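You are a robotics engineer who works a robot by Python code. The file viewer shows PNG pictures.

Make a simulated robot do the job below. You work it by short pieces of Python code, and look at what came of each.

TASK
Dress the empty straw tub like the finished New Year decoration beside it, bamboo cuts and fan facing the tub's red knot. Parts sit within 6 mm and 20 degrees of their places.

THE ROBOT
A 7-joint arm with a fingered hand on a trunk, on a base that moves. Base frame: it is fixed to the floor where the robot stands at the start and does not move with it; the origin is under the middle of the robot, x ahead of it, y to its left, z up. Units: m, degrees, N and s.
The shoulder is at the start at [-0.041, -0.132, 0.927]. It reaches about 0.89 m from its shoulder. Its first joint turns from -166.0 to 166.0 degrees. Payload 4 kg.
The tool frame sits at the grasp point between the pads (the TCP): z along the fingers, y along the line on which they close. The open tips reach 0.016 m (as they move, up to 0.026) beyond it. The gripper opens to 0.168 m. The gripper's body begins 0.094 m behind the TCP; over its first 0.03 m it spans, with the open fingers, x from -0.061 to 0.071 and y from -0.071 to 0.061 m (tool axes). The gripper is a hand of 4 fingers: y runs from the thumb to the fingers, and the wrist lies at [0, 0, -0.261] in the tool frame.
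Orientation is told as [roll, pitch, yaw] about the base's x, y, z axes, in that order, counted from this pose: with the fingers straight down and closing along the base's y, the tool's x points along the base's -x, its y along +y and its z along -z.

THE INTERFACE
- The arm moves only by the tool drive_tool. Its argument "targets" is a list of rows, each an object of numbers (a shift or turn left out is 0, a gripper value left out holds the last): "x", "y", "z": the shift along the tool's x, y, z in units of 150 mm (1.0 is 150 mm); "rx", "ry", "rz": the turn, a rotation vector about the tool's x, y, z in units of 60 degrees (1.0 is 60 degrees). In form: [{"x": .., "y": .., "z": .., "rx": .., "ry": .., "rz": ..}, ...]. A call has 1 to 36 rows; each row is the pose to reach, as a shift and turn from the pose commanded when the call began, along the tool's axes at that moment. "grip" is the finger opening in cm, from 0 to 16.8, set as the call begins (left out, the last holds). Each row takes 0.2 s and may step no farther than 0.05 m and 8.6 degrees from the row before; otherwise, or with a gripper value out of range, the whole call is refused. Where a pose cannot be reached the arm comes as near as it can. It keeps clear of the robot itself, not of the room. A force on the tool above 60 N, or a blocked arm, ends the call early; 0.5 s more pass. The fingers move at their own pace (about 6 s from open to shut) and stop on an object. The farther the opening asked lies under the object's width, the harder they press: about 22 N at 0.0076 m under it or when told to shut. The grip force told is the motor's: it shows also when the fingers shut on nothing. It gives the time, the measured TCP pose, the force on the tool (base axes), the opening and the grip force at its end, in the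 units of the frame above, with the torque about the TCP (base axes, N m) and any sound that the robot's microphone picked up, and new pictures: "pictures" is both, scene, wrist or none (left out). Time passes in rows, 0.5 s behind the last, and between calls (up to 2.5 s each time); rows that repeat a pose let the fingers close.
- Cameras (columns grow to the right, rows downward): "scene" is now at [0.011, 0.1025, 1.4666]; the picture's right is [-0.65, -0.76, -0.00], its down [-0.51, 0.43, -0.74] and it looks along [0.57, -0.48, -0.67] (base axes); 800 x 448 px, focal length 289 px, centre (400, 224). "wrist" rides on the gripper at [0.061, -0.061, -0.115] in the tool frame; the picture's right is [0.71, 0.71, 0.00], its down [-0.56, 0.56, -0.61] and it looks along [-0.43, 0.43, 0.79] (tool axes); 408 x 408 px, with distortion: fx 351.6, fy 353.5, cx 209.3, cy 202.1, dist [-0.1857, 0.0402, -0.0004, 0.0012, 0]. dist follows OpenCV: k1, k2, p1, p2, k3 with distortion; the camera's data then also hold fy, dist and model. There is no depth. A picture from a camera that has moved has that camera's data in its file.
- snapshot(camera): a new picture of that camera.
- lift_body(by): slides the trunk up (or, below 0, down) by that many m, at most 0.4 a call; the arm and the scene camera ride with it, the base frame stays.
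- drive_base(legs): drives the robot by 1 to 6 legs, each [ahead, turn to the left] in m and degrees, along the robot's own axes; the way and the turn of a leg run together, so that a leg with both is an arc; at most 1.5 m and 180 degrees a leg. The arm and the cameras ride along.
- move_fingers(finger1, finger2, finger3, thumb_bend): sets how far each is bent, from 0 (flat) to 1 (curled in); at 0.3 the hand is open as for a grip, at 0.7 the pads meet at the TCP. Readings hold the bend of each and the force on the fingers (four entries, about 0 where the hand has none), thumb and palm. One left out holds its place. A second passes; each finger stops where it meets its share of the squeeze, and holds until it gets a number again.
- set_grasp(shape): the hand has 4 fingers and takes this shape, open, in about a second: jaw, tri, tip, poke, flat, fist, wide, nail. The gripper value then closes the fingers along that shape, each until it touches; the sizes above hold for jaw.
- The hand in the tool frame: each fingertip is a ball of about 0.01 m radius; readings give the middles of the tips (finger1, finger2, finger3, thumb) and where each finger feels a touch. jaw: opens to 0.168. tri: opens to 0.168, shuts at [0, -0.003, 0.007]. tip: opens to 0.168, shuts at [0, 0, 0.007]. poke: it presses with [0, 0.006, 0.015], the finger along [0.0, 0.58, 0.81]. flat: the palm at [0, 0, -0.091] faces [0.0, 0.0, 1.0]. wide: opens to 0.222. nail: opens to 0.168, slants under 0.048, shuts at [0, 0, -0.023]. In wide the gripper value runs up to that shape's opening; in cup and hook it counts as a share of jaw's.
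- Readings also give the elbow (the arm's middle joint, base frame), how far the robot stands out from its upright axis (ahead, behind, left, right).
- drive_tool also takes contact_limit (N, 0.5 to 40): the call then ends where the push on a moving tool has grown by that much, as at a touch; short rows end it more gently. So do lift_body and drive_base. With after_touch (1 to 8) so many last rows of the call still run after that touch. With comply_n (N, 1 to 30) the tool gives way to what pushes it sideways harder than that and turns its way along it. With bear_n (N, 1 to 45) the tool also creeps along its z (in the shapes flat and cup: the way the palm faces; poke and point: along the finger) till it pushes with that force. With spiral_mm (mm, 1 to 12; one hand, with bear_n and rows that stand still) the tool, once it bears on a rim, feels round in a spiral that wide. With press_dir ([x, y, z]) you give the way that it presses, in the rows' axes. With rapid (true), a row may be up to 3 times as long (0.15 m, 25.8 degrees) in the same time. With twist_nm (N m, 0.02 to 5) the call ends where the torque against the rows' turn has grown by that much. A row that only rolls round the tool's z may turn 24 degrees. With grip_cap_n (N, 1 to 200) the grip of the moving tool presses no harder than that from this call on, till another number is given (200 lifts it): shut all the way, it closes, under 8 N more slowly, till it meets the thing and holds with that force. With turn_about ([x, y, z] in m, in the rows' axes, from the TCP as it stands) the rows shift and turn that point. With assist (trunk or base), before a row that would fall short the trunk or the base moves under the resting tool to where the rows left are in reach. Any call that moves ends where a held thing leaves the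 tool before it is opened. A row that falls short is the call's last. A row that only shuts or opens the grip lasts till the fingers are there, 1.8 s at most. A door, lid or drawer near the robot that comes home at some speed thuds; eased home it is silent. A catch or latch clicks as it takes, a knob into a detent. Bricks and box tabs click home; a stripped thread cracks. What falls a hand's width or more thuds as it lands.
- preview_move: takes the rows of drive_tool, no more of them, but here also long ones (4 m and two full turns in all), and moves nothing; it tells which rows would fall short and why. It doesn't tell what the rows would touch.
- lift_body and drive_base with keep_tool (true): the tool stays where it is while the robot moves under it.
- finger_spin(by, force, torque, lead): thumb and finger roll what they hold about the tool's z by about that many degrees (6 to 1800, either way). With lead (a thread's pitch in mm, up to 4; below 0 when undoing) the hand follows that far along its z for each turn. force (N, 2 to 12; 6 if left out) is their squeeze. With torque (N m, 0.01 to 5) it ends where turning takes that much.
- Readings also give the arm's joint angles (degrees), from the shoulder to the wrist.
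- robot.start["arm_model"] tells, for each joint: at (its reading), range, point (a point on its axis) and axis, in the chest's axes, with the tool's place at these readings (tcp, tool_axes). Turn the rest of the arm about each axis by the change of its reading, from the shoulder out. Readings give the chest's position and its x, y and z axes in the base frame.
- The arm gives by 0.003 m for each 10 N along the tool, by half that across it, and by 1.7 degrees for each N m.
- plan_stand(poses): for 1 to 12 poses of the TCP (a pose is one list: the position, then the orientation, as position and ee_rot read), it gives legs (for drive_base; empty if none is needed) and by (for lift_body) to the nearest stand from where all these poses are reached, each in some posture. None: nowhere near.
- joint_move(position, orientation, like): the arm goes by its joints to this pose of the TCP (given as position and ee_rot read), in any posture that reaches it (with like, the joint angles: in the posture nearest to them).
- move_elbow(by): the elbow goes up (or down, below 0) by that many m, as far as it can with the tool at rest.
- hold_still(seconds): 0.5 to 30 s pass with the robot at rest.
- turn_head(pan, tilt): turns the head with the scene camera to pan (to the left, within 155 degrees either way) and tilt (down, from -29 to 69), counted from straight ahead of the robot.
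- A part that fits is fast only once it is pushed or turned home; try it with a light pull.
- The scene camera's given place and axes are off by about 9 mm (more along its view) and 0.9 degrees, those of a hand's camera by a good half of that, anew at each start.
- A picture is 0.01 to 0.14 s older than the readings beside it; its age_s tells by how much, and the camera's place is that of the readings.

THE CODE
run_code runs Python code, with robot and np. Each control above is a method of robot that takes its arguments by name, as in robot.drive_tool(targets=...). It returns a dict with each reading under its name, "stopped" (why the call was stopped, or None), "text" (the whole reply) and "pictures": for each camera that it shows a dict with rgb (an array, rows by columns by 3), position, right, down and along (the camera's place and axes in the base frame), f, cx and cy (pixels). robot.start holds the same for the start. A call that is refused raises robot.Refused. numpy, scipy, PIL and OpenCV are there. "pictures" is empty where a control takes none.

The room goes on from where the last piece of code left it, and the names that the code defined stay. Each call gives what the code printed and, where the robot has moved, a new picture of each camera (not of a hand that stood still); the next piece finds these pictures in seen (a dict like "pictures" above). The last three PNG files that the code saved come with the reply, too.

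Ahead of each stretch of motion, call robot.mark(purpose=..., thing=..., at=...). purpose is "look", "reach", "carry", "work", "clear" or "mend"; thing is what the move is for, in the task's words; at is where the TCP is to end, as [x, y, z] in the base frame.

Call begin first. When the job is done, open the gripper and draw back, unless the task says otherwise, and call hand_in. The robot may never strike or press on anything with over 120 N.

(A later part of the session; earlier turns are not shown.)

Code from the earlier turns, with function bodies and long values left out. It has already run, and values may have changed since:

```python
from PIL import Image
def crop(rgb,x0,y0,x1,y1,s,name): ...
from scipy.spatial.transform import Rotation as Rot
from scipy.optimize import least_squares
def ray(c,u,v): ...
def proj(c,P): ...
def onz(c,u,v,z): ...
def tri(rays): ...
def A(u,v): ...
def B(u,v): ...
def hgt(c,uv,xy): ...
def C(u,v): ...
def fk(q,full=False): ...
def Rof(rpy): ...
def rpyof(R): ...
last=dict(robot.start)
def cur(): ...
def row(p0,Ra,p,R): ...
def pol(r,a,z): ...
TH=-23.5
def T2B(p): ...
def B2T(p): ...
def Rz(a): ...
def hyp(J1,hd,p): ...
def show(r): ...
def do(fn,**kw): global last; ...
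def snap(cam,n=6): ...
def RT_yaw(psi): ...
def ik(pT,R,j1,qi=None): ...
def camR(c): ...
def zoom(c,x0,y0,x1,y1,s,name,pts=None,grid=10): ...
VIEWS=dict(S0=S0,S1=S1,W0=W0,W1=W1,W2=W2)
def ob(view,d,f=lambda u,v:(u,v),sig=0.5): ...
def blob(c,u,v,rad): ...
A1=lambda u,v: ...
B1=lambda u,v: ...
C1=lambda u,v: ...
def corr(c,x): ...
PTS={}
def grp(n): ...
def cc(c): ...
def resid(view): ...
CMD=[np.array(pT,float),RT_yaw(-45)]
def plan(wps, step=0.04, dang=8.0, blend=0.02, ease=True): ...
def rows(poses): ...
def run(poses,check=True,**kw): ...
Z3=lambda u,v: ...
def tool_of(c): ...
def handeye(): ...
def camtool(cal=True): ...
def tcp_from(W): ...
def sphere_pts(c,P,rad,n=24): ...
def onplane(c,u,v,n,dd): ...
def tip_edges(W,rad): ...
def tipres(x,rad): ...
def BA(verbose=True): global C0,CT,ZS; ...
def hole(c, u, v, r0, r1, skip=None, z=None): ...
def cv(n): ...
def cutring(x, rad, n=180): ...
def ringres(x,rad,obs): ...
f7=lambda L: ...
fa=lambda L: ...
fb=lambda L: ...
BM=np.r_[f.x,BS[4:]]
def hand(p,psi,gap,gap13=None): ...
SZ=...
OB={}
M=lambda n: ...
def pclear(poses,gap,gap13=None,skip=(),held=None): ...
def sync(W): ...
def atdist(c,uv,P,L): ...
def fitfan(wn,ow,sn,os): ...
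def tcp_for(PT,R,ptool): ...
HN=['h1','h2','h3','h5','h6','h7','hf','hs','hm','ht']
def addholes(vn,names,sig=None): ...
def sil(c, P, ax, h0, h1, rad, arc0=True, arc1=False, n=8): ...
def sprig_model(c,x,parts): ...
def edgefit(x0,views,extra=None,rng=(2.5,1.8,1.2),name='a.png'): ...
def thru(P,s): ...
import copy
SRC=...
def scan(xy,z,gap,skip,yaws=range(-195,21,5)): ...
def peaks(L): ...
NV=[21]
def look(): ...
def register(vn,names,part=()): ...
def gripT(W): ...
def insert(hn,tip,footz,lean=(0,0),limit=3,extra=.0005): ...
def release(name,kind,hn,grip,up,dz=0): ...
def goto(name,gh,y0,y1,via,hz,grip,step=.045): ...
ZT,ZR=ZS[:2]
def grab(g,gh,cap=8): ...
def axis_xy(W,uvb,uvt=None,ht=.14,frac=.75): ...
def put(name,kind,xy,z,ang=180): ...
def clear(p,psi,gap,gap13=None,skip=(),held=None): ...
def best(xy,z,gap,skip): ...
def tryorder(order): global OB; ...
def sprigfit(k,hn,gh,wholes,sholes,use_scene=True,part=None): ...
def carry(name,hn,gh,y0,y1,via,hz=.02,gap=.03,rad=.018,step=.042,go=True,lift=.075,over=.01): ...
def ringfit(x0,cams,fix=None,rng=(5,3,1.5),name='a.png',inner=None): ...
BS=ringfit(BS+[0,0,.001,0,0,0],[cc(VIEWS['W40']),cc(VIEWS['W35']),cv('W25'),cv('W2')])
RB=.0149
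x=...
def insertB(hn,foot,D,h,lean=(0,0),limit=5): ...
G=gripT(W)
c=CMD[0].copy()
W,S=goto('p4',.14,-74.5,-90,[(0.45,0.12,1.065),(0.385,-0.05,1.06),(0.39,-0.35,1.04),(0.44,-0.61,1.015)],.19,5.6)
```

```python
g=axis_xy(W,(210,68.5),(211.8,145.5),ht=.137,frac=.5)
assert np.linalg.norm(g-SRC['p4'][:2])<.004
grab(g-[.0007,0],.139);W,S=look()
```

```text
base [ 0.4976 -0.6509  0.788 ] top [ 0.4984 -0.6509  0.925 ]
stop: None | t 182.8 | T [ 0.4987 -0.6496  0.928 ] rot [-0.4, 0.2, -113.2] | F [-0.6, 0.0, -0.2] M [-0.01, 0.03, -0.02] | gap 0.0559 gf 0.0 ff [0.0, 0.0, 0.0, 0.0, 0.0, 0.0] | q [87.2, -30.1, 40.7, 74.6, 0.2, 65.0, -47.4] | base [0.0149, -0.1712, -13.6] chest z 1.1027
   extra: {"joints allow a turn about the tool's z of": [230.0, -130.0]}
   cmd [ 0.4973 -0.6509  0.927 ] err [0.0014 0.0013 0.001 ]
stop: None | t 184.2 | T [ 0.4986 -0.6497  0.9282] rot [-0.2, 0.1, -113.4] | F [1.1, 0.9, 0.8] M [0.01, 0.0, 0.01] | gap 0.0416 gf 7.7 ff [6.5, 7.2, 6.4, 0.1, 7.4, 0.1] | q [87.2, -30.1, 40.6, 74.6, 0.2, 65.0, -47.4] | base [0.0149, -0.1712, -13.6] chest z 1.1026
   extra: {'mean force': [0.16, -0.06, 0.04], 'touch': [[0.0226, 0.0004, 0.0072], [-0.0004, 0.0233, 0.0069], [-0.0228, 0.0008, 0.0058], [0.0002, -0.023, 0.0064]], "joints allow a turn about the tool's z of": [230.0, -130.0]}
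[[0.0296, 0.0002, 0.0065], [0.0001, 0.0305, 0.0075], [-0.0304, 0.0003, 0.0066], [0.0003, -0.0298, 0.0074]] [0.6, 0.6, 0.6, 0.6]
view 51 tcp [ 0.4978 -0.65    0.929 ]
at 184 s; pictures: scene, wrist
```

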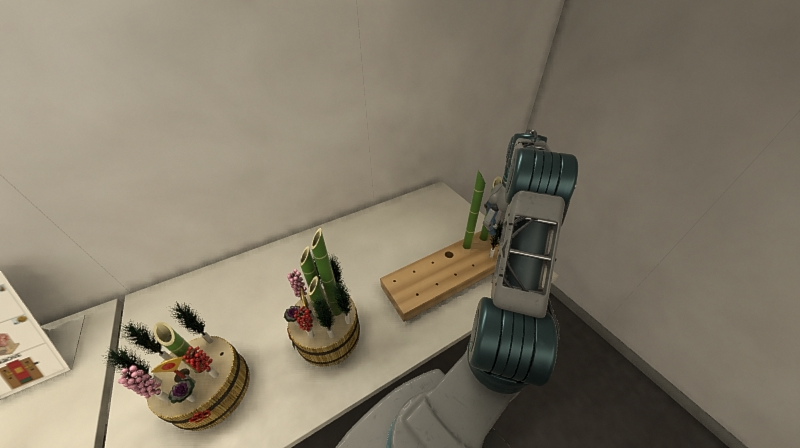

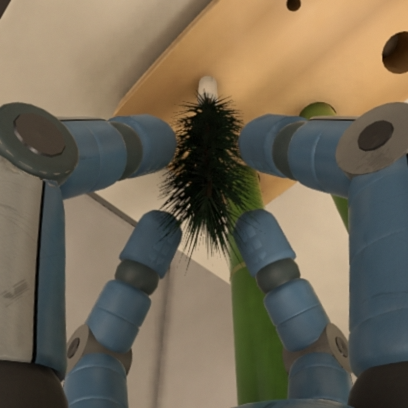

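```python
sync(W)
r=carry('p4','h2',.1406,-90,-27,[(0.41,-0.52,1.035),(0.38,-0.1,1.065),(0.43,0.055,1.062),(0.558,0.095,1.06),(0.559,0.15,1.058)],gap=.043,rad=.022,step=.04)
W,S=look();print(r['fingertips'])
zoom(W,130,0,370,150,6,'c.png',[proj(cc(W),T2B(PTS[n])) for n in HN])
x=sprigfit(NV[0],'h2',.1406,['h2'],['h2'],False)
```

```text
29 (0.0077, 'bs', 29)
stop: None | t 190.6 | T [0.5633 0.1782 1.0447] rot [-0.2, 0.0, -50.6] | F [-0.1, 0.1, -0.9] M [0.01, 0.0, 0.02] | gap 0.0416 gf 7.8 ff [6.7, 7.1, 6.4, 0.2, 7.5, 0.0] | q [18.5, -61.6, 24.8, 76.2, -0.1, 79.2, -9.6] | base [0.0149, -0.1712, -13.6] chest z 1.1032
   extra: {'touch': [[0.023, -0.0003, 0.0078], [0.0, 0.0231, 0.0068], [-0.0229, 0.0001, 0.0057], [-0.0003, -0.0231, 0.0067]], "joints allow a turn about the tool's z of": [190.0, -230.0]}
   cmd [0.561  0.1788 1.0454] err [ 0.0023 -0.0007 -0.0007]
view 52 tcp [0.5634 0.1765 1.0451]
[[0.0296, 0.0002, 0.0065], [0.0001, 0.0305, 0.0075], [-0.0304, 0.0003, 0.0066], [0.0003, -0.0298, 0.0074]]
h2 [1. 0.] 4.2; W52 [ 0.  -0.1  0.3 -1.  -0.3  0.4  0.1  0.1]
S52 [ 0.   0.   0.1  0.   0.   0.   0.1 -0. ]
sleeve foot [0.5634 0.1758 0.9045] lean deg [0.813  0.3363] sd [0.0002 0.0001 0.0006 0.0045 0.0028] rms 1.02 tip [0.5629 0.1756 0.8685]
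grip [0.5632 0.1766 1.0388] hole [0.561  0.1788 0.8488]
at 191 s; pictures: scene, wrist, c.png, a.png, b.png
```

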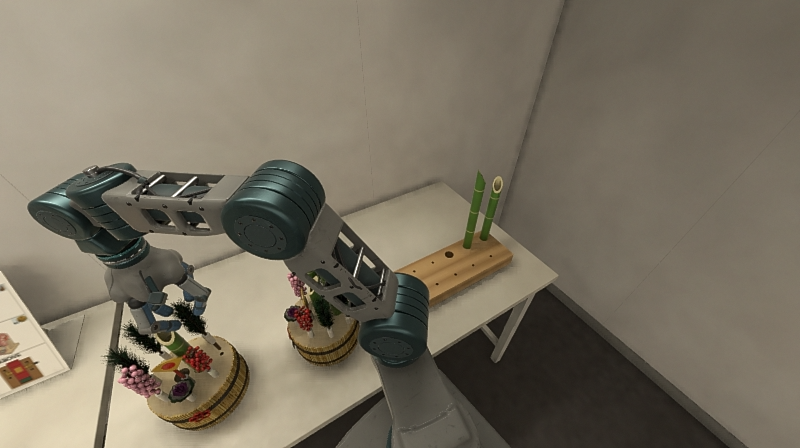

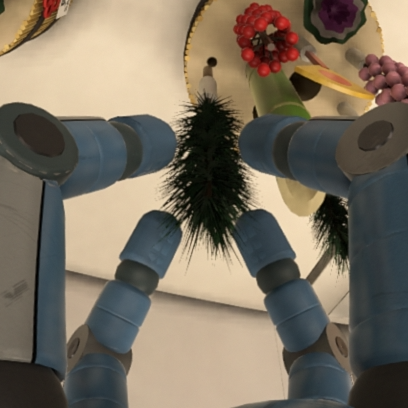

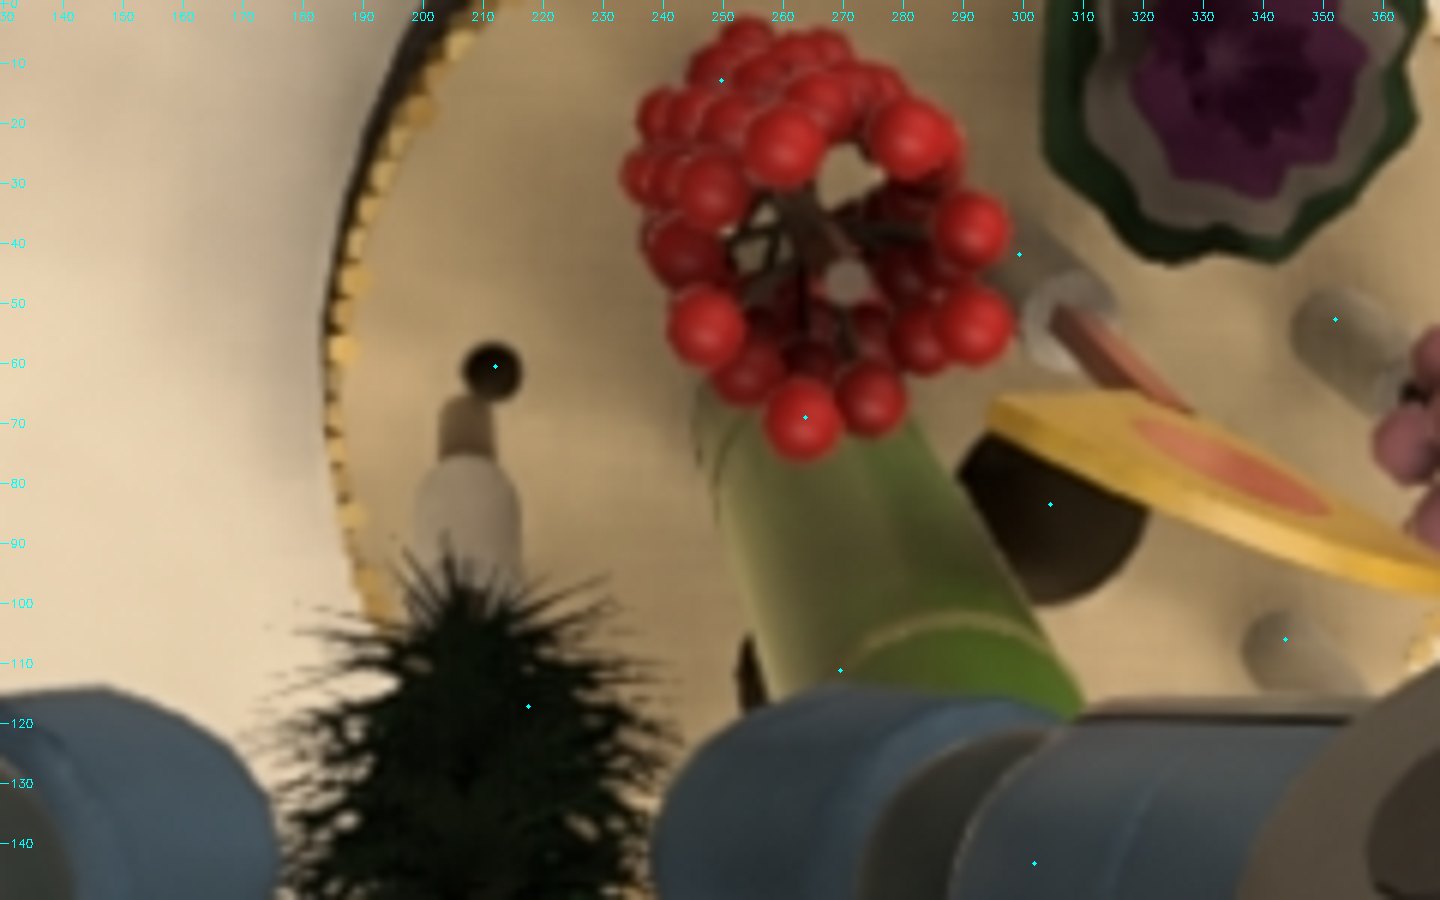

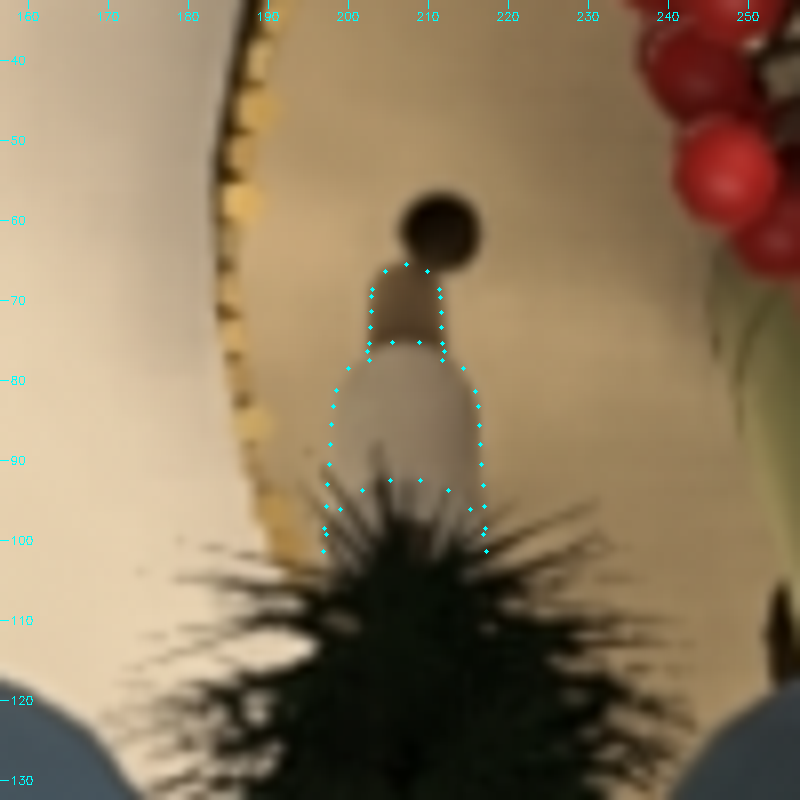

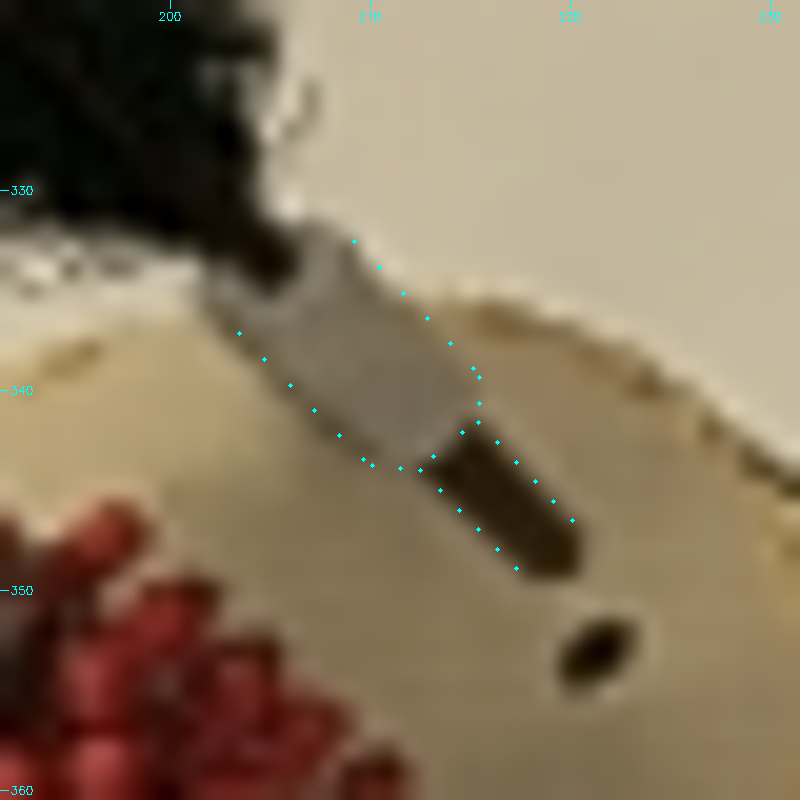

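```python
W,S=insert('h2',(.5630,.1757),x[2],(.005,.01),extra=.0005)
zoom(S,95,280,260,435,7,'b.png')
```

```text
stop: stopped in row 12: the force on the tool changed by as much as was asked; the commanded pose now lies on the row's line, as far along as the tool got | t 193.8 | T [0.5601 0.1809 0.99  ] rot [-0.3, 0.0, -50.6] | F [0.0, 0.4, 1.3] M [0.01, 0.0, -0.03] | gap 0.0417 gf 7.9 ff [7.6, 7.7, 7.1, 0.0, 8.3, 0.0] | q [20.2, -64.2, 28.1, 82.3, 0.0, 69.8, -8.8] | base [0.0149, -0.1712, -13.6] chest z 1.1032
   extra: {'touch': [[0.0233, 0.0002, 0.0076], [0.0002, 0.0231, 0.0069], [-0.0231, 0.0003, 0.0061], [0.0002, -0.0231, 0.0069]], "joints allow a turn about the tool's z of": [180.0, -160.0], 'stopped in row 12': "the force on the tool changed by as much as was asked; the commanded pose now lies on the row's line, as far along as the tool got"}
   (cmd reset from reading)
   cmd [0.5601 0.1809 0.99  ] err [0. 0. 0.]
view 53 tcp [0.5606 0.1818 0.9895]
at 194 s; pictures: scene, wrist, a.png, b.png
```

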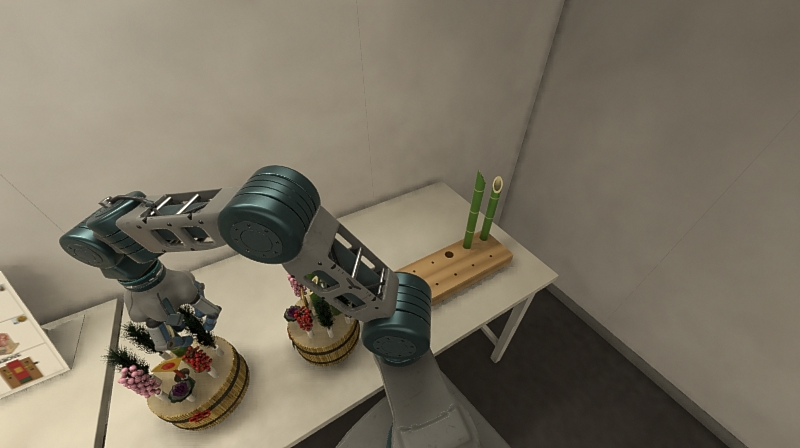

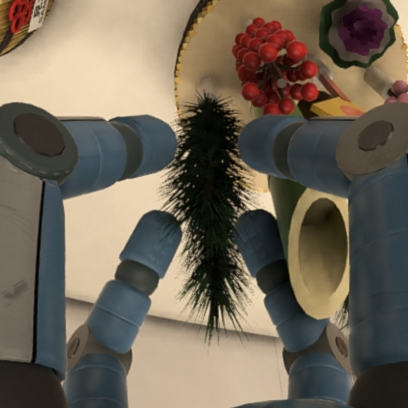

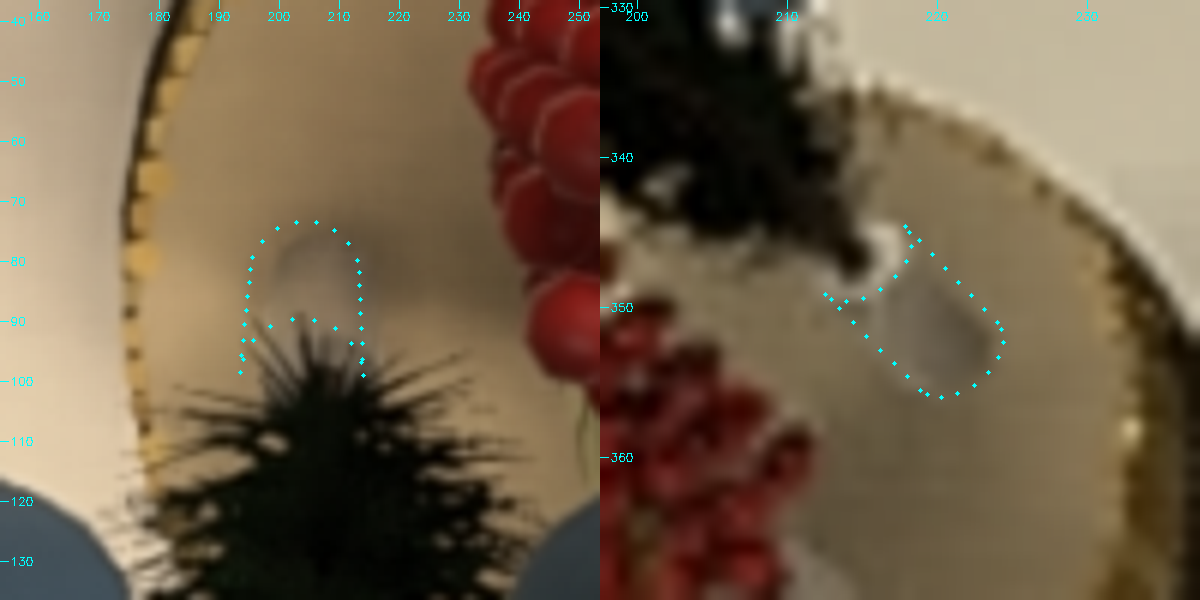

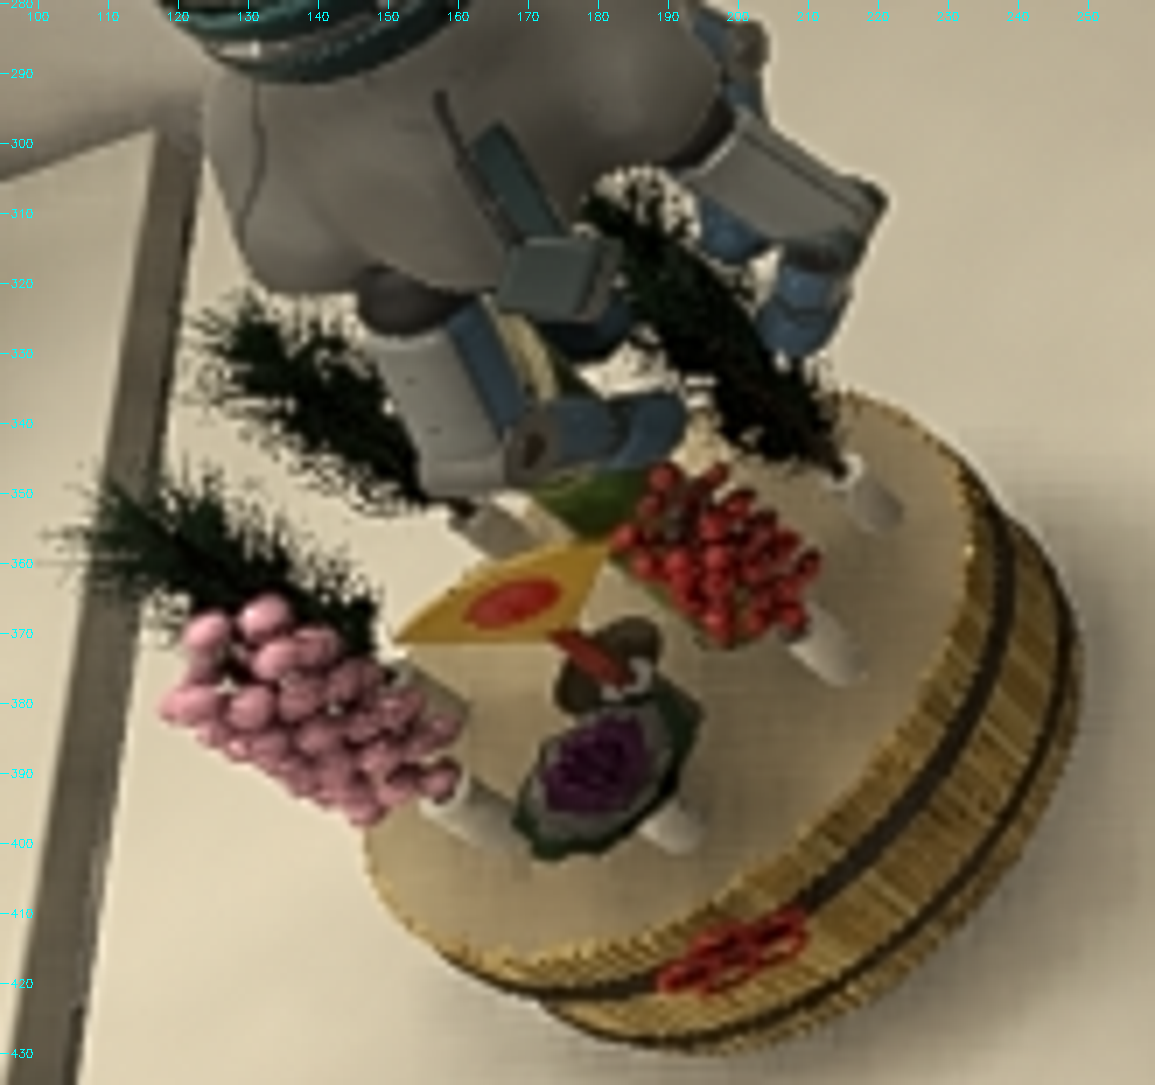

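```python
c=CMD[0].copy();put('p4','pine',PTS['h2'],ZT)
robot.mark(purpose='clear',thing='pine sprig',at=T2B(c+[0,0,.07]).tolist())
r=run([tuple(CMD)]+plan([(c+[.0005,-.002,.015],None),(c+[.0005,-.002,.07],None)],step=0.025,blend=.004),grip=5.3,grip_cap_n=200)
W,S=look();zoom(W,120,0,408,260,4,'c.png',grid=20)
# tall bamboo: azimuth from its outline in the head pictures
BT0=np.r_[(BS[:2]+BM[:2])/2,BS[2]+.121,-80,1.5,RB]
o_t=[(cv('S0'),fa([(507,56),(525,98),(543,152),(557,207)])),(cv('S1'),fb([(1186,62),(1212,105),(1238,152),(1258,200)]))]
best_=[]
for a0 in(-130,-100,-70):
    f=least_squares(lambda x:np.r_[ringres(np.r_[x,1.5],RB,o_t)/.3,(x[:3]-BT0[:3])/.001],[*BT0[:3],a0],x_scale=[.001,.001,.001,3]);print(f.x,f.cost);best_.append((f.cost,tuple(f.x)))
BT=np.r_[min(best_)[1],1.5,RB]
a=zoom(cv('S0'),555,115,600,160,14,None,proj(cv('S0'),cutring(BT,RB,24)));b=zoom(cv('S1'),460,160,505,205,14,None,proj(cv('S1'),cutring(BT,RB,24)));Image.fromarray(np.hstack([a,b])).save('b.png')
BM=ringfit(np.r_[BM[:2],BS[2]+.061,144,1.5,RB],[cv('S0'),cv('S1'),cc(S)],lambda y:np.r_[(y[[4,5]]-BS[[4,5]])/[.02,.00005],(y[0]-.5768)/.001],rng=(3,2,1.5))
```

```text
stop: None | t 196.0 | T [0.5611 0.1781 1.0589] rot [-0.3, 0.1, -50.6] | F [0.2, 0.2, -0.8] M [0.02, 0.02, -0.01] | gap 0.0534 gf 0.1 ff [0.0, 0.0, 0.0, 0.0, 0.1, 0.1] | q [16.6, -59.5, 23.5, 75.4, -0.3, 81.3, -9.6] | base [0.0149, -0.1712, -13.6] chest z 1.1032
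   extra: {"joints allow a turn about the tool's z of": [190.0, -230.0]}
   cmd [0.5606 0.1789 1.06  ] err [ 0.0005 -0.0008 -0.0011]
view 54 tcp [0.5616 0.1795 1.0594]
[   0.5767   -0.6082    1.0862 -120.5271] 0.32752996872327533
[   0.5768   -0.6082    1.0863 -120.7303] 0.3308263749734774
[   0.5767   -0.6082    1.0862 -120.5271] 0.3275299689655985
[  0.5773  -0.6875   1.0269 140.2661   1.5035   0.0149] [0.001  0.0013 0.001  2.3205 0.0171 0.    ] 0.17
at 196 s; pictures: scene, wrist, c.png, b.png, a.png
```

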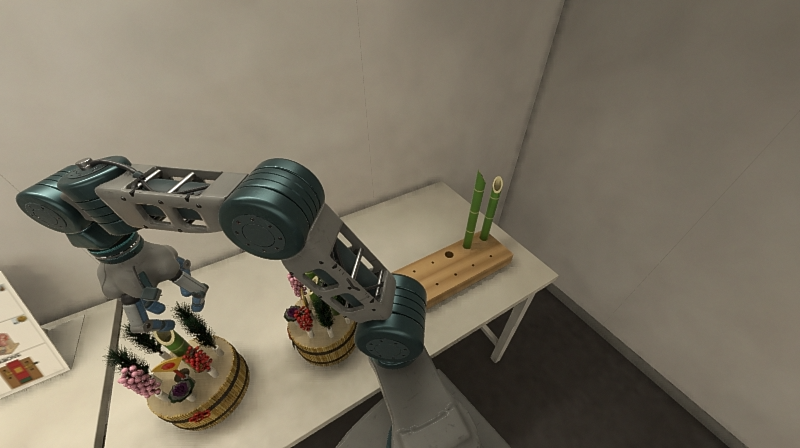

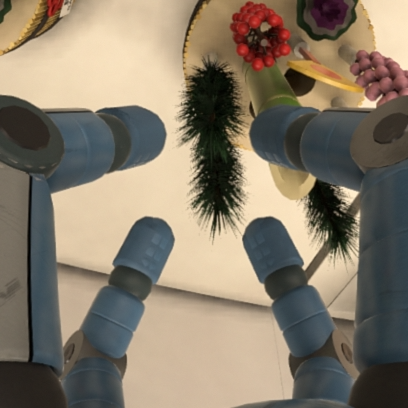

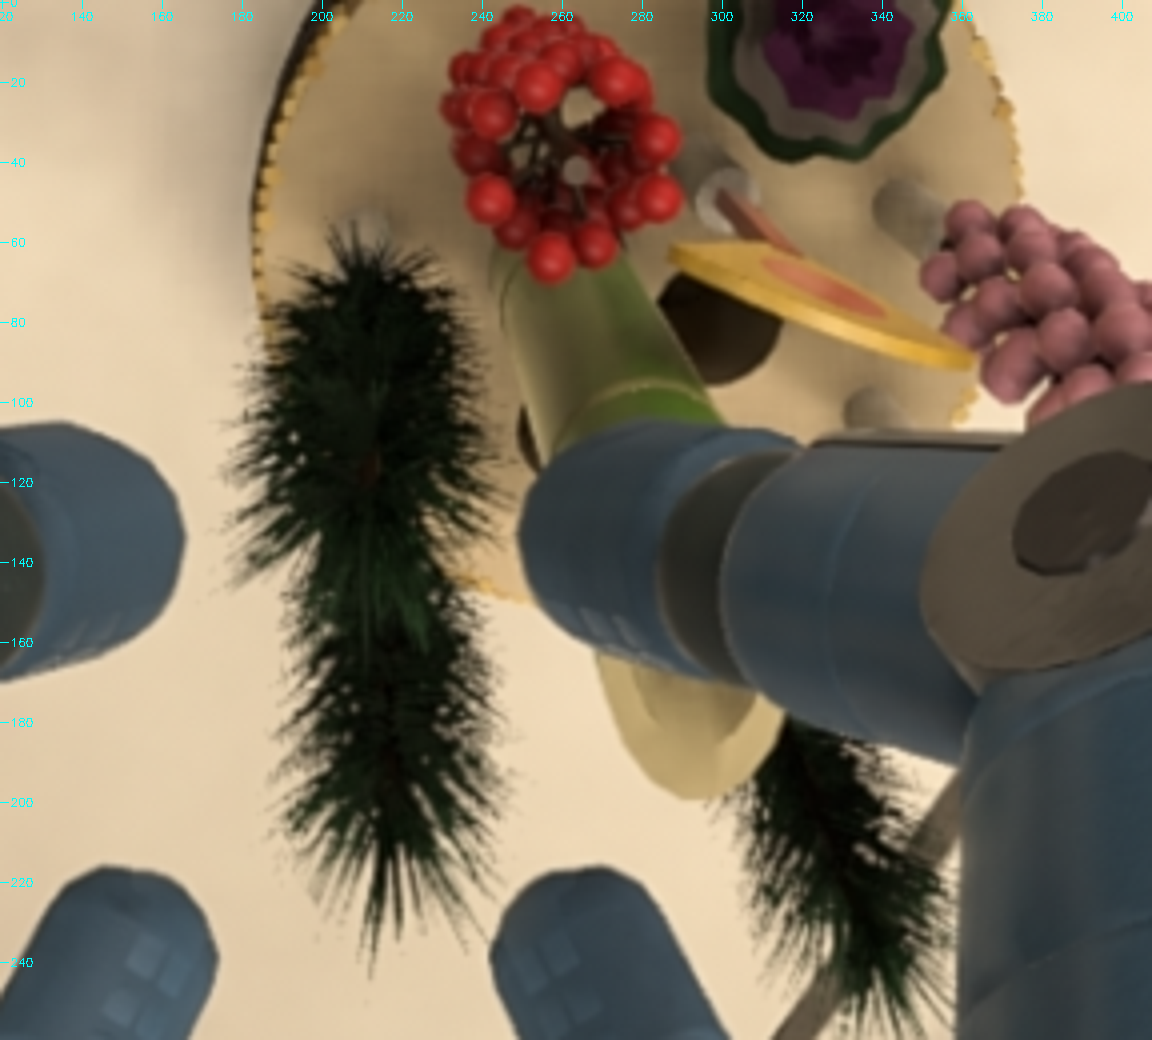

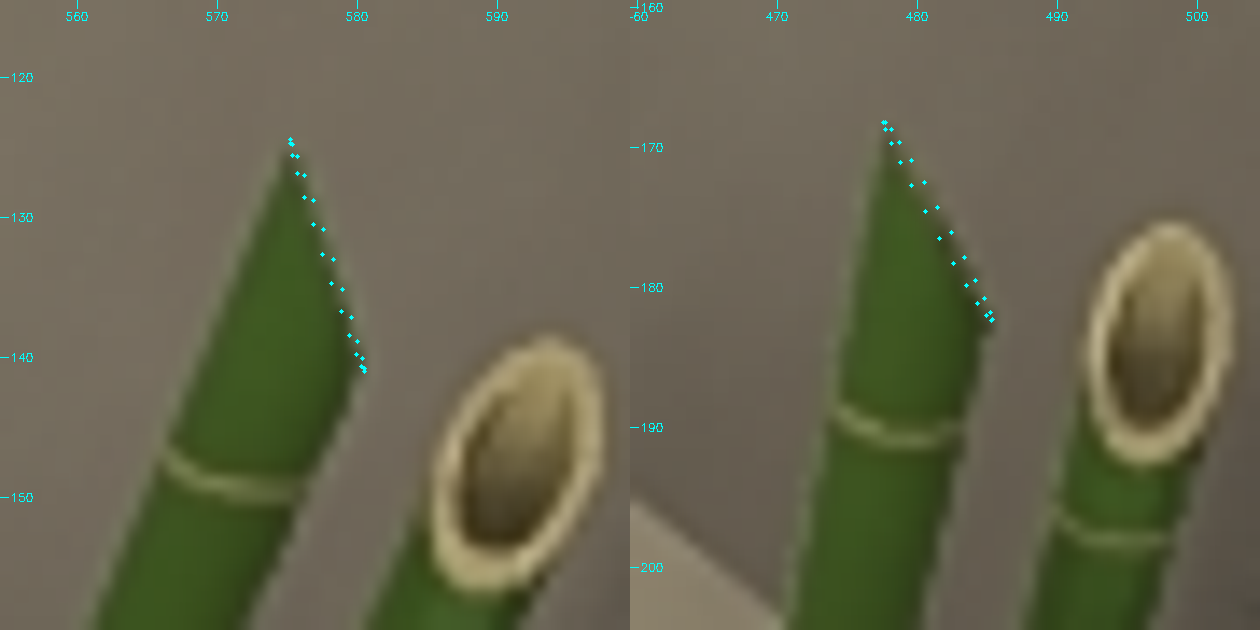

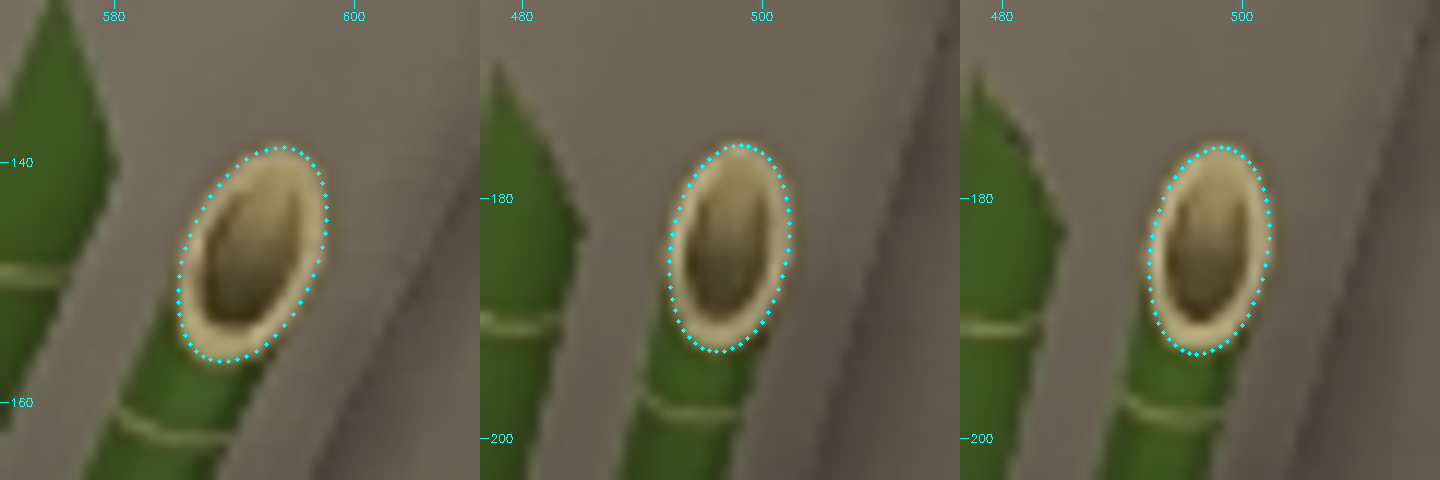

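```python
sync(W);BT[3]=-112
SZ['bm']=(BM[2]-ZR+.022,.015);SZ['bt']=(BT[2]-ZR+.022,.015);put('bm','bm',BM,ZR,140);put('bt','bt',BT,ZR,-112);SRC.update(bm=BM,bt=BT)
def baseT():
    b=last['robot x, y, heading'];return B2T([b[0],b[1],0]),b[2]-TH
bc,bh=baseT();print(bc,bh)
def hyp2(C,hd,p,psi): return (bc+Rz(bh-hd)@(np.array(p)-np.r_[C,0]),psi+bh-hd)
CR=(.14,-.31);CTb=(.14,-.02)
seq=[((0.39,-0.05,1.06),-40),((0.40,-0.50,1.08),-110)]+[hyp2(C_,h_,(0.40,-0.50,1.08),-110) for C_,h_ in[((.125,-.125),50),((.14,-.08),90),(CR,90)]]+[hyp2(CR,90,p,y) for p,y in[((.48,-.68,1.085),-135),((.577,-.6875,1.085),-135),((.577,-.6875,.99),-135),((.577,-.6875,1.07),-135),((.45,-.62,1.07),-130),((.385,-.3,1.07),-115),((.385,-.07,1.09),-95)]]+[hyp2(CTb,90,p,y) for p,y in[((.42,.235,1.27),-95),((.554,.264,1.27),-95),((.554,.264,1.03),-95)]]
print(robot.preview_move(targets=rows([(np.array(p),RT_yaw(y)) for p,y in seq]))['text'])
seq=[((0.39,-0.05,1.1),-40)]+[hyp2(CTb,90,p,y) for p,y in[((.385,.07,1.15),-100),((.58,.11,1.18),-113),((.66,.17,1.18),-113),((.66,.244,1.18),-113),((.589,.244,1.18),-113),((.589,.244,1.09),-113),((.589,.244,1.19),-113)]]
print(robot.preview_move(targets=rows([(np.array(p),RT_yaw(y)) for p,y in seq]))['text'])
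print('bm pick',peaks(scan(BM,.998,.044,('bm',))));print('bm place',scan(PTS['hm'],1.04,.042,('bm',),range(-140,-40,10)))
keep=copy.deepcopy(OB);put('bm','bm',PTS['hm'],ZT-.019);print('bt place',scan(PTS['ht'],1.10,.042,('bt',),range(-180,-85,10)));OB=keep
```

```text
[ 0.0819 -0.1511  0.    ] 9.9
would fall short: row 6, 7, 8, 9, 10, 11, 12, 13, 14, 15 (row 6: joint 5, 7 at its end (1 is at the shoulder); short by 0.081 m and 139.0 degrees; another posture of the arm reaches the last pose; with assist the robot looks for a place from which the rows are in reach)
fingertips at the last pose, as now bent (base frame): [[0.227, -0.652, 1.02], [0.181, -0.675, 1.02], [0.159, -0.629, 1.021], [0.204, -0.607, 1.021]]
would fall short: row 2, 3, 4, 5, 6 (row 2: the arm would meet the robot's body; short by 0.151 m and 56.0 degrees; another posture of the arm reaches the last pose; with assist the robot looks for a place from which the rows are in reach)
fingertips at the last pose, as now bent (base frame): [[0.194, -0.692, 1.18], [0.144, -0.7, 1.18], [0.136, -0.649, 1.181], [0.186, -0.643, 1.181]]
bm pick [(-195, -0.0017, 'bt'), (-155, 0.0029, 'bt'), (-115, 0.0081, 'bt'), (-45, 0.0284, 'bt'), (20, 0.0022, 'bt')]
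bm place [(-140, 0.0032, 'bs'), (-130, 0.008, 'bs'), (-120, 0.0127, 'p1'), (-110, 0.0108, 'bs'), (-100, 0.0065, 'bs'), (-90, 0.0026, 'bs'), (-80, -0.0012, 'bs'), (-70, -0.0026, 'bs'), (-60, -0.0008, 'bs'), (-50, 0.0032, 'bs')]
bt place [(-180, 0.0032, 'bm'), (-170, 0.0071, 'bm'), (-160, 0.0023, 'bm'), (-150, -0.0023, 'bm'), (-140, -0.0063, 'bm'), (-130, -0.0072, 'bm'), (-120, -0.0054, 'bm'), (-110, -0.0033, 'bm'), (-100, 0.0003, 'bm'), (-90, 0.0032, 'bm')]
at 196 s; pictures: scene, wrist
```

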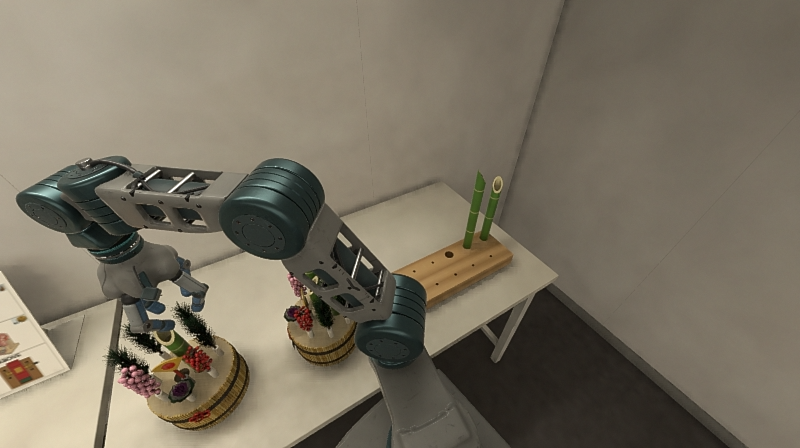

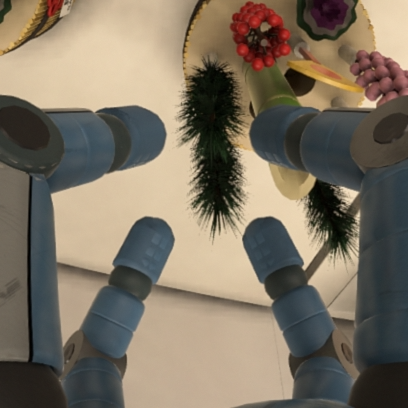

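```python
def prev(seq,y0):
    rw=rows([(np.array(p),CMD[1]) for p,y in seq])
    for r_,(p,y) in zip(rw,seq): r_['rz']=float(-(y-y0)/60)
    return robot.preview_move(targets=rw)['text'].split('\n')[0]
K=(0.40,-0.50,1.06)
seq=[((0.39,-0.05,1.06),-40),(K,-58)]+[hyp2(C_,h_,K,-58) for C_,h_ in[((.125,-.125),50),((.14,-.08),90),(CR,90)]]+[hyp2(CR,90,p,y) for p,y in[((.48,-.68,1.085),-58),((.577,-.6875,1.085),-58),((.577,-.6875,.99),-58),((.577,-.6875,1.07),-58),((.45,-.62,1.07),-55),((.385,-.3,1.07),-35),((.385,-.07,1.09),-18)]]+[hyp2(CTb,90,p,y) for p,y in[((.42,.235,1.27),-18),((.554,.264,1.27),-18),((.554,.264,1.03),-18)]]
print(prev(seq,-27))
seq=[((0.39,-0.05,1.06),-60)]+[hyp2(CTb,90,p,y) for p,y in[((.385,.07,1.12),-150),((.58,.11,1.18),-170),((.66,.17,1.18),-170),((.66,.244,1.18),-170),((.589,.244,1.18),-170),((.589,.244,1.09),-170),((.589,.244,1.19),-170)]]
print(prev(seq,-27))
seq=[((0.39,-0.05,1.06),-60)]+[hyp2(CR,90,p,y) for p,y in[((.385,-.3,1.12),-80),((.5,-.55,1.15),-102),((.577,-.608,1.145),-102),((.577,-.608,1.05),-102),((.577,-.608,1.13),-102),((.45,-.5,1.13),-115),((.385,-.22,1.13),-150)]]
print(prev(seq,-27))
print(scan(BM,.998,.044,('bm',),range(-70,-40,4)))
```

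```text
would fall short: row 7, 13, 14 (row 7: the arm would meet the robot's body; short by 0.006 m and 0.0 degrees; another posture of the arm reaches the last pose; with assist the robot looks for a place from which the rows are in reach)
would fall short: row 2, 3, 4 (row 2: the arm would meet the robot's body; short by 0.094 m and 43.0 degrees; another posture of the arm reaches the last pose; with assist the robot looks for a place from which the rows are in reach)
every row is in reach
[(-70, 0.0022, 'bt'), (-66, 0.0062, 'bt'), (-62, 0.0104, 'bt'), (-58, 0.0147, 'bt'), (-54, 0.019, 'bt'), (-50, 0.0233, 'bt'), (-46, 0.0274, 'bt'), (-42, 0.0262, 'bt')]
at 196 s; pictures: scene, wrist
```

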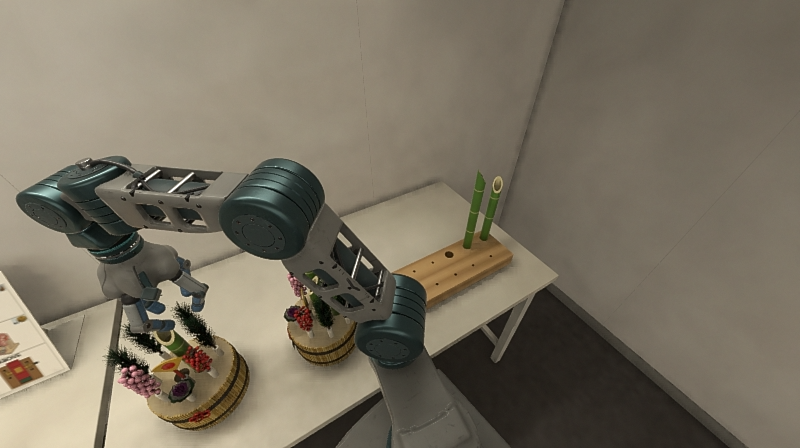

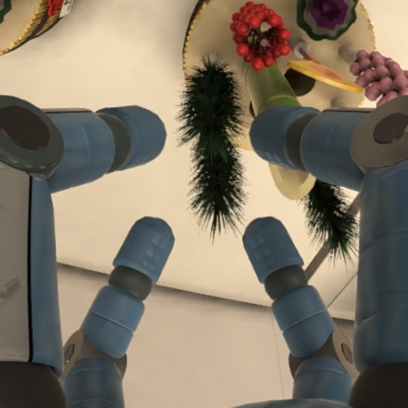

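```python
def armpts(r):
    cp=np.array(r['chest position']);ca=np.array(r['chest axes']);p,R,pts,axs=fk(np.array(r['joint angles']),True);return pts@ca+cp,axs@ca
ims=[]
for k in(39,45):
    c=cc(VIEWS['S%d'%k]);P,Ax=armpts(c['r']);a=np.linspace(0,2*np.pi,40);L=[]
    L.append(P[1]+np.stack([.05*np.cos(a),.05*np.sin(a),0*a],1))
    for j in(2,3):
        e=np.cross(Ax[j],[0,0,1])
        for s in(-.05,.05): L.append(P[j]+Ax[j]*s+.048*(np.outer(np.cos(a),e)+np.outer(np.sin(a),[0,0,1])))
    x0=120 if k==39 else 330;ims.append(zoom(c,x0,120,x0+310,448,3,None,proj(c,np.vstack(L)),grid=0))
Image.fromarray(np.hstack(ims)).save('a.png')
print({n:M(n) for n in('h1','h2','h6','h7','ht')})
for Cn,hd in[((.145,-.15),-5),((.14,-.15),-10),((.135,-.15),-5)]:
    pre=[((0.39,-0.05,1.06),-40),((0.40,-0.55,1.06),-50)]
    seq=pre+[hyp2(Cn,hd,p,y) for p,y in[((.49,-.685,1.08),-58),((.577,-.6875,1.08),-58),((.577,-.6875,.995),-58),((.577,-.6875,1.06),-58),((.49,-.66,1.08),-58),((.50,-.5,1.17),-50),((.68,-.25,1.17),-40),((.69,0,1.17),-30),((.675,.2,1.14),-18),((.655,.244,1.13),-18),((.58,.25,1.125),-18),((.554,.264,1.125),-18),((.554,.264,1.03),-18)]]
    print(Cn,prev(seq,-27))
    seq=[hyp2(Cn,hd,p,y) for p,y in[((.56,.2,1.19),-30),((.64,-.1,1.2),-60),((.577,-.55,1.17),-102),((.577,-.608,1.145),-102),((.577,-.608,1.05),-102),((.577,-.608,1.13),-102),((.68,-.3,1.17),-125),((.69,0,1.175),-150),((.675,.2,1.175),-170),((.655,.244,1.175),-170),((.589,.244,1.175),-170),((.589,.244,1.09),-170)]]
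    print(Cn,prev(seq,-27))
```

```text
{'h1': array([ 0.4837, -0.1193,  0.8468]), 'h2': array([ 0.4703, -0.0677,  0.8468]), 'h6': array([ 0.5989, -0.0878,  0.8468]), 'h7': array([ 0.5707, -0.133 ,  0.8467]), 'ht': array([ 0.5304, -0.1055,  0.8468])}
(0.145, -0.15) every row is in reach
(0.145, -0.15) every row is in reach
(0.14, -0.15) every row is in reach
(0.14, -0.15) every row is in reach
(0.135, -0.15) every row is in reach
(0.135, -0.15) would fall short: row 10 (row 10: joint 6 at its end (1 is at the shoulder); short by 0.013 m and 0.0 degrees; another posture of the arm reaches the last pose; with assist the robot looks for a place from which the rows are in reach)
at 196 s; pictures: scene, wrist, a.png
```

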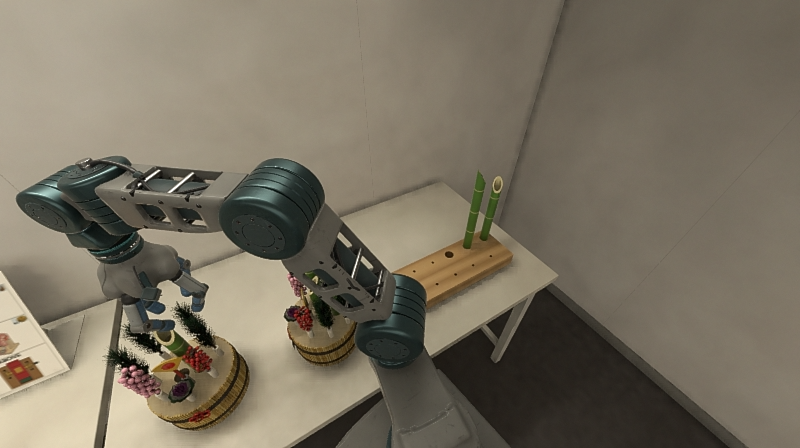

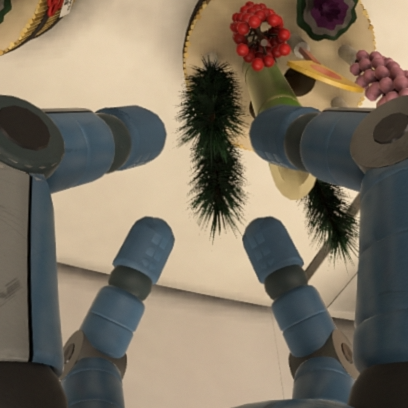

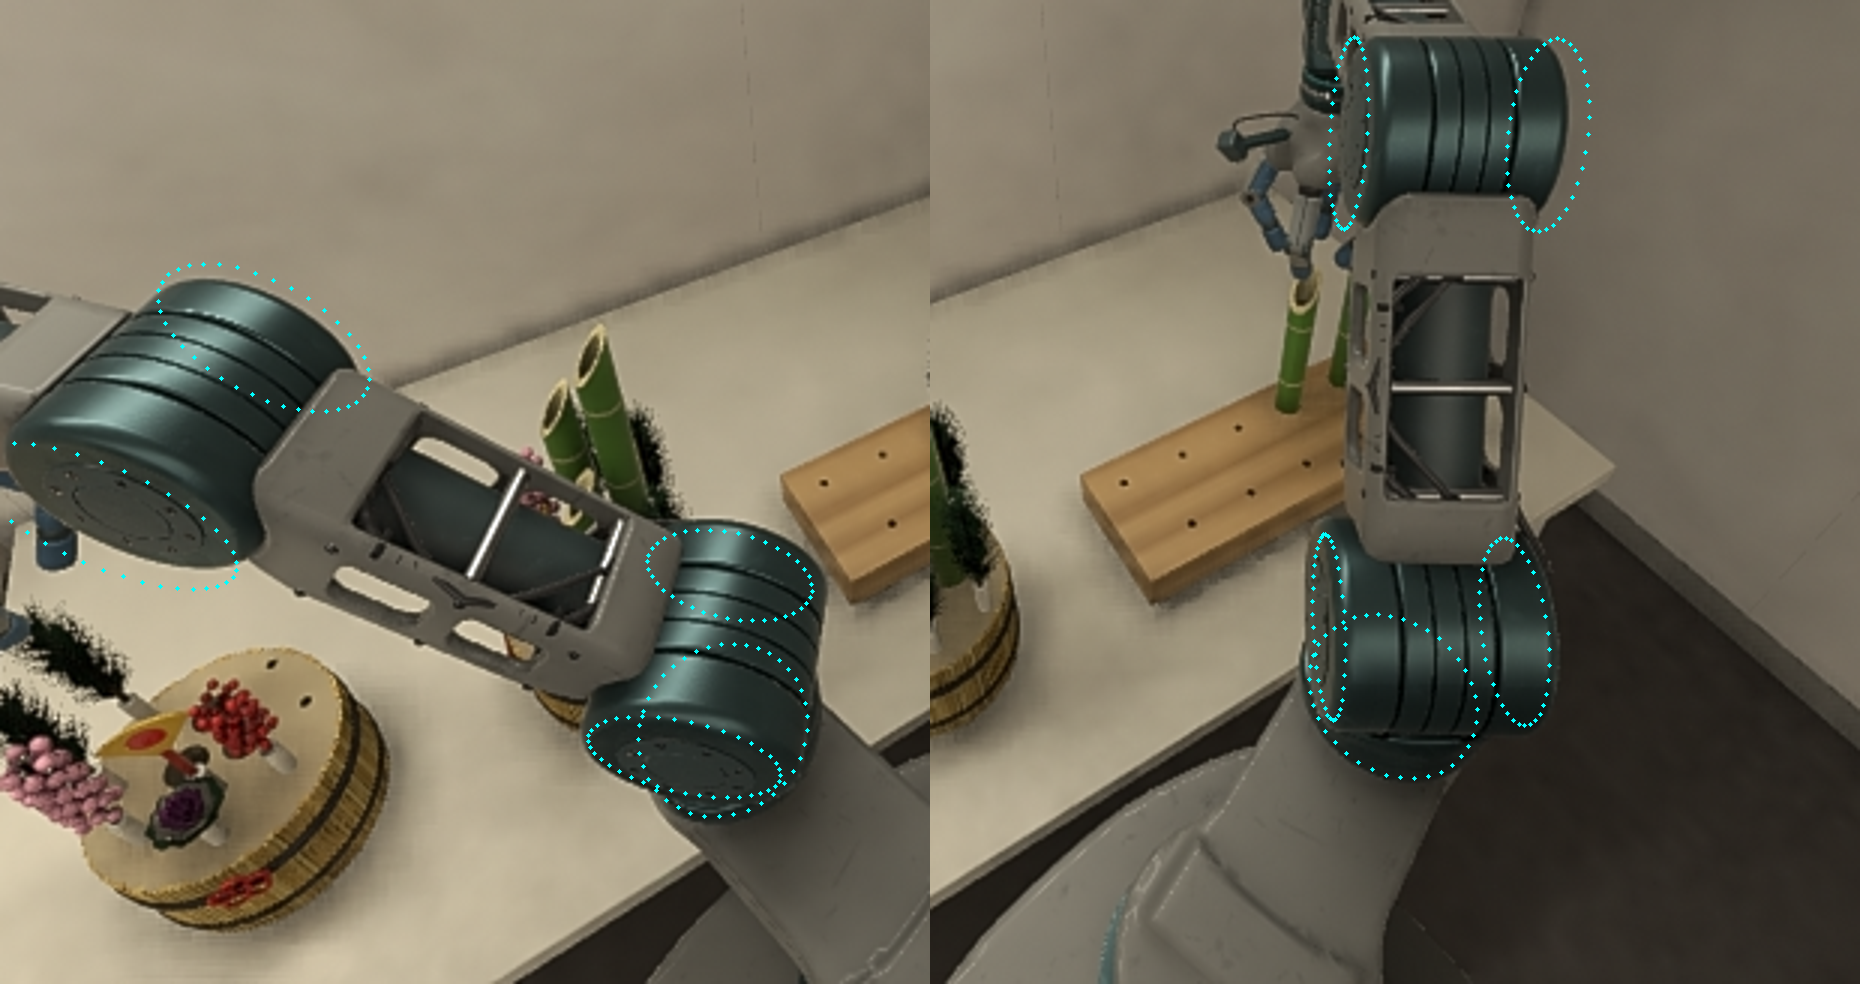

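```python
robot.mark(purpose='reach',thing='medium bamboo',at=T2B([*BM[:2],1.0]).tolist())
poses=plan([((0.44,0.08,1.06),-32),((0.385,-0.08,1.06),-35),((0.40,-0.30,1.06),-39),((0.47,-0.47,1.06),-41)],step=.045)
cl=pclear(poses,.053);print(len(poses),cl);assert cl[0]>.005
run(poses,grip=4.6)
r=do('drive_base',legs=[[0.061,-17]]);print(baseT())
W,S=look();sync(W);CMD[1]=Rot.from_matrix([tcp_from(W)[1],Rof(last['ee_rot'])]).mean().as_matrix()
for n in('b_plum','b_kale','r_fan','b_p4'): print(n,proj(cc(W),T2B(PTS[n])))
zoom(W,0,0,408,300,3,'a.png',[proj(cc(W),T2B(PTS[n])) for n in('b_plum','b_kale','r_fan','b_p4','b_p3','c3')],grid=20)
```

```text
19 (0.0176, 'bs', 1)
stop: None | t 200.2 | T [ 0.4686 -0.4731  1.0567] rot [0.1, 0.5, -64.5] | F [1.3, -0.6, -0.2] M [-0.03, -0.02, 0.0] | gap 0.0458 gf 0.0 ff [0.1, 0.0, 0.1, 0.0, 0.0, 0.1] | q [87.5, -47.2, 3.8, 102.1, -0.9, 74.6, -78.5] | base [0.0148, -0.1712, -13.6] chest z 1.1029
   extra: {"joints allow a turn about the tool's z of": [270.0, -100.0]}
   cmd [ 0.47 -0.47  1.06] err [-0.0014 -0.0031 -0.0033]
stop: None | t 201.8 | T [ 0.4166 -0.5712  1.057 ] rot [0.1, 0.3, -81.7] | F [-0.1, 1.0, -0.1] M [0.01, 0.02, 0.01] | gap 0.0458 gf 0.0 ff [0.0, 0.0, 0.1, 0.0, 0.0, 0.1] | q [87.4, -47.3, 3.7, 102.1, -0.5, 74.5, -78.6] | base [0.0713, -0.1966, -30.8] chest z 1.1028
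(array([ 0.1438, -0.1519,  0.    ]), -7.300000000000001)
view 55 tcp [ 0.4178 -0.5711  1.0563]
b_plum [288.5476  98.0342]
b_kale [352.516  86.06 ]
r_fan [223.8482 112.587 ]
b_p4 [157.178  127.8481]
at 202 s; pictures: scene, wrist, a.png
```

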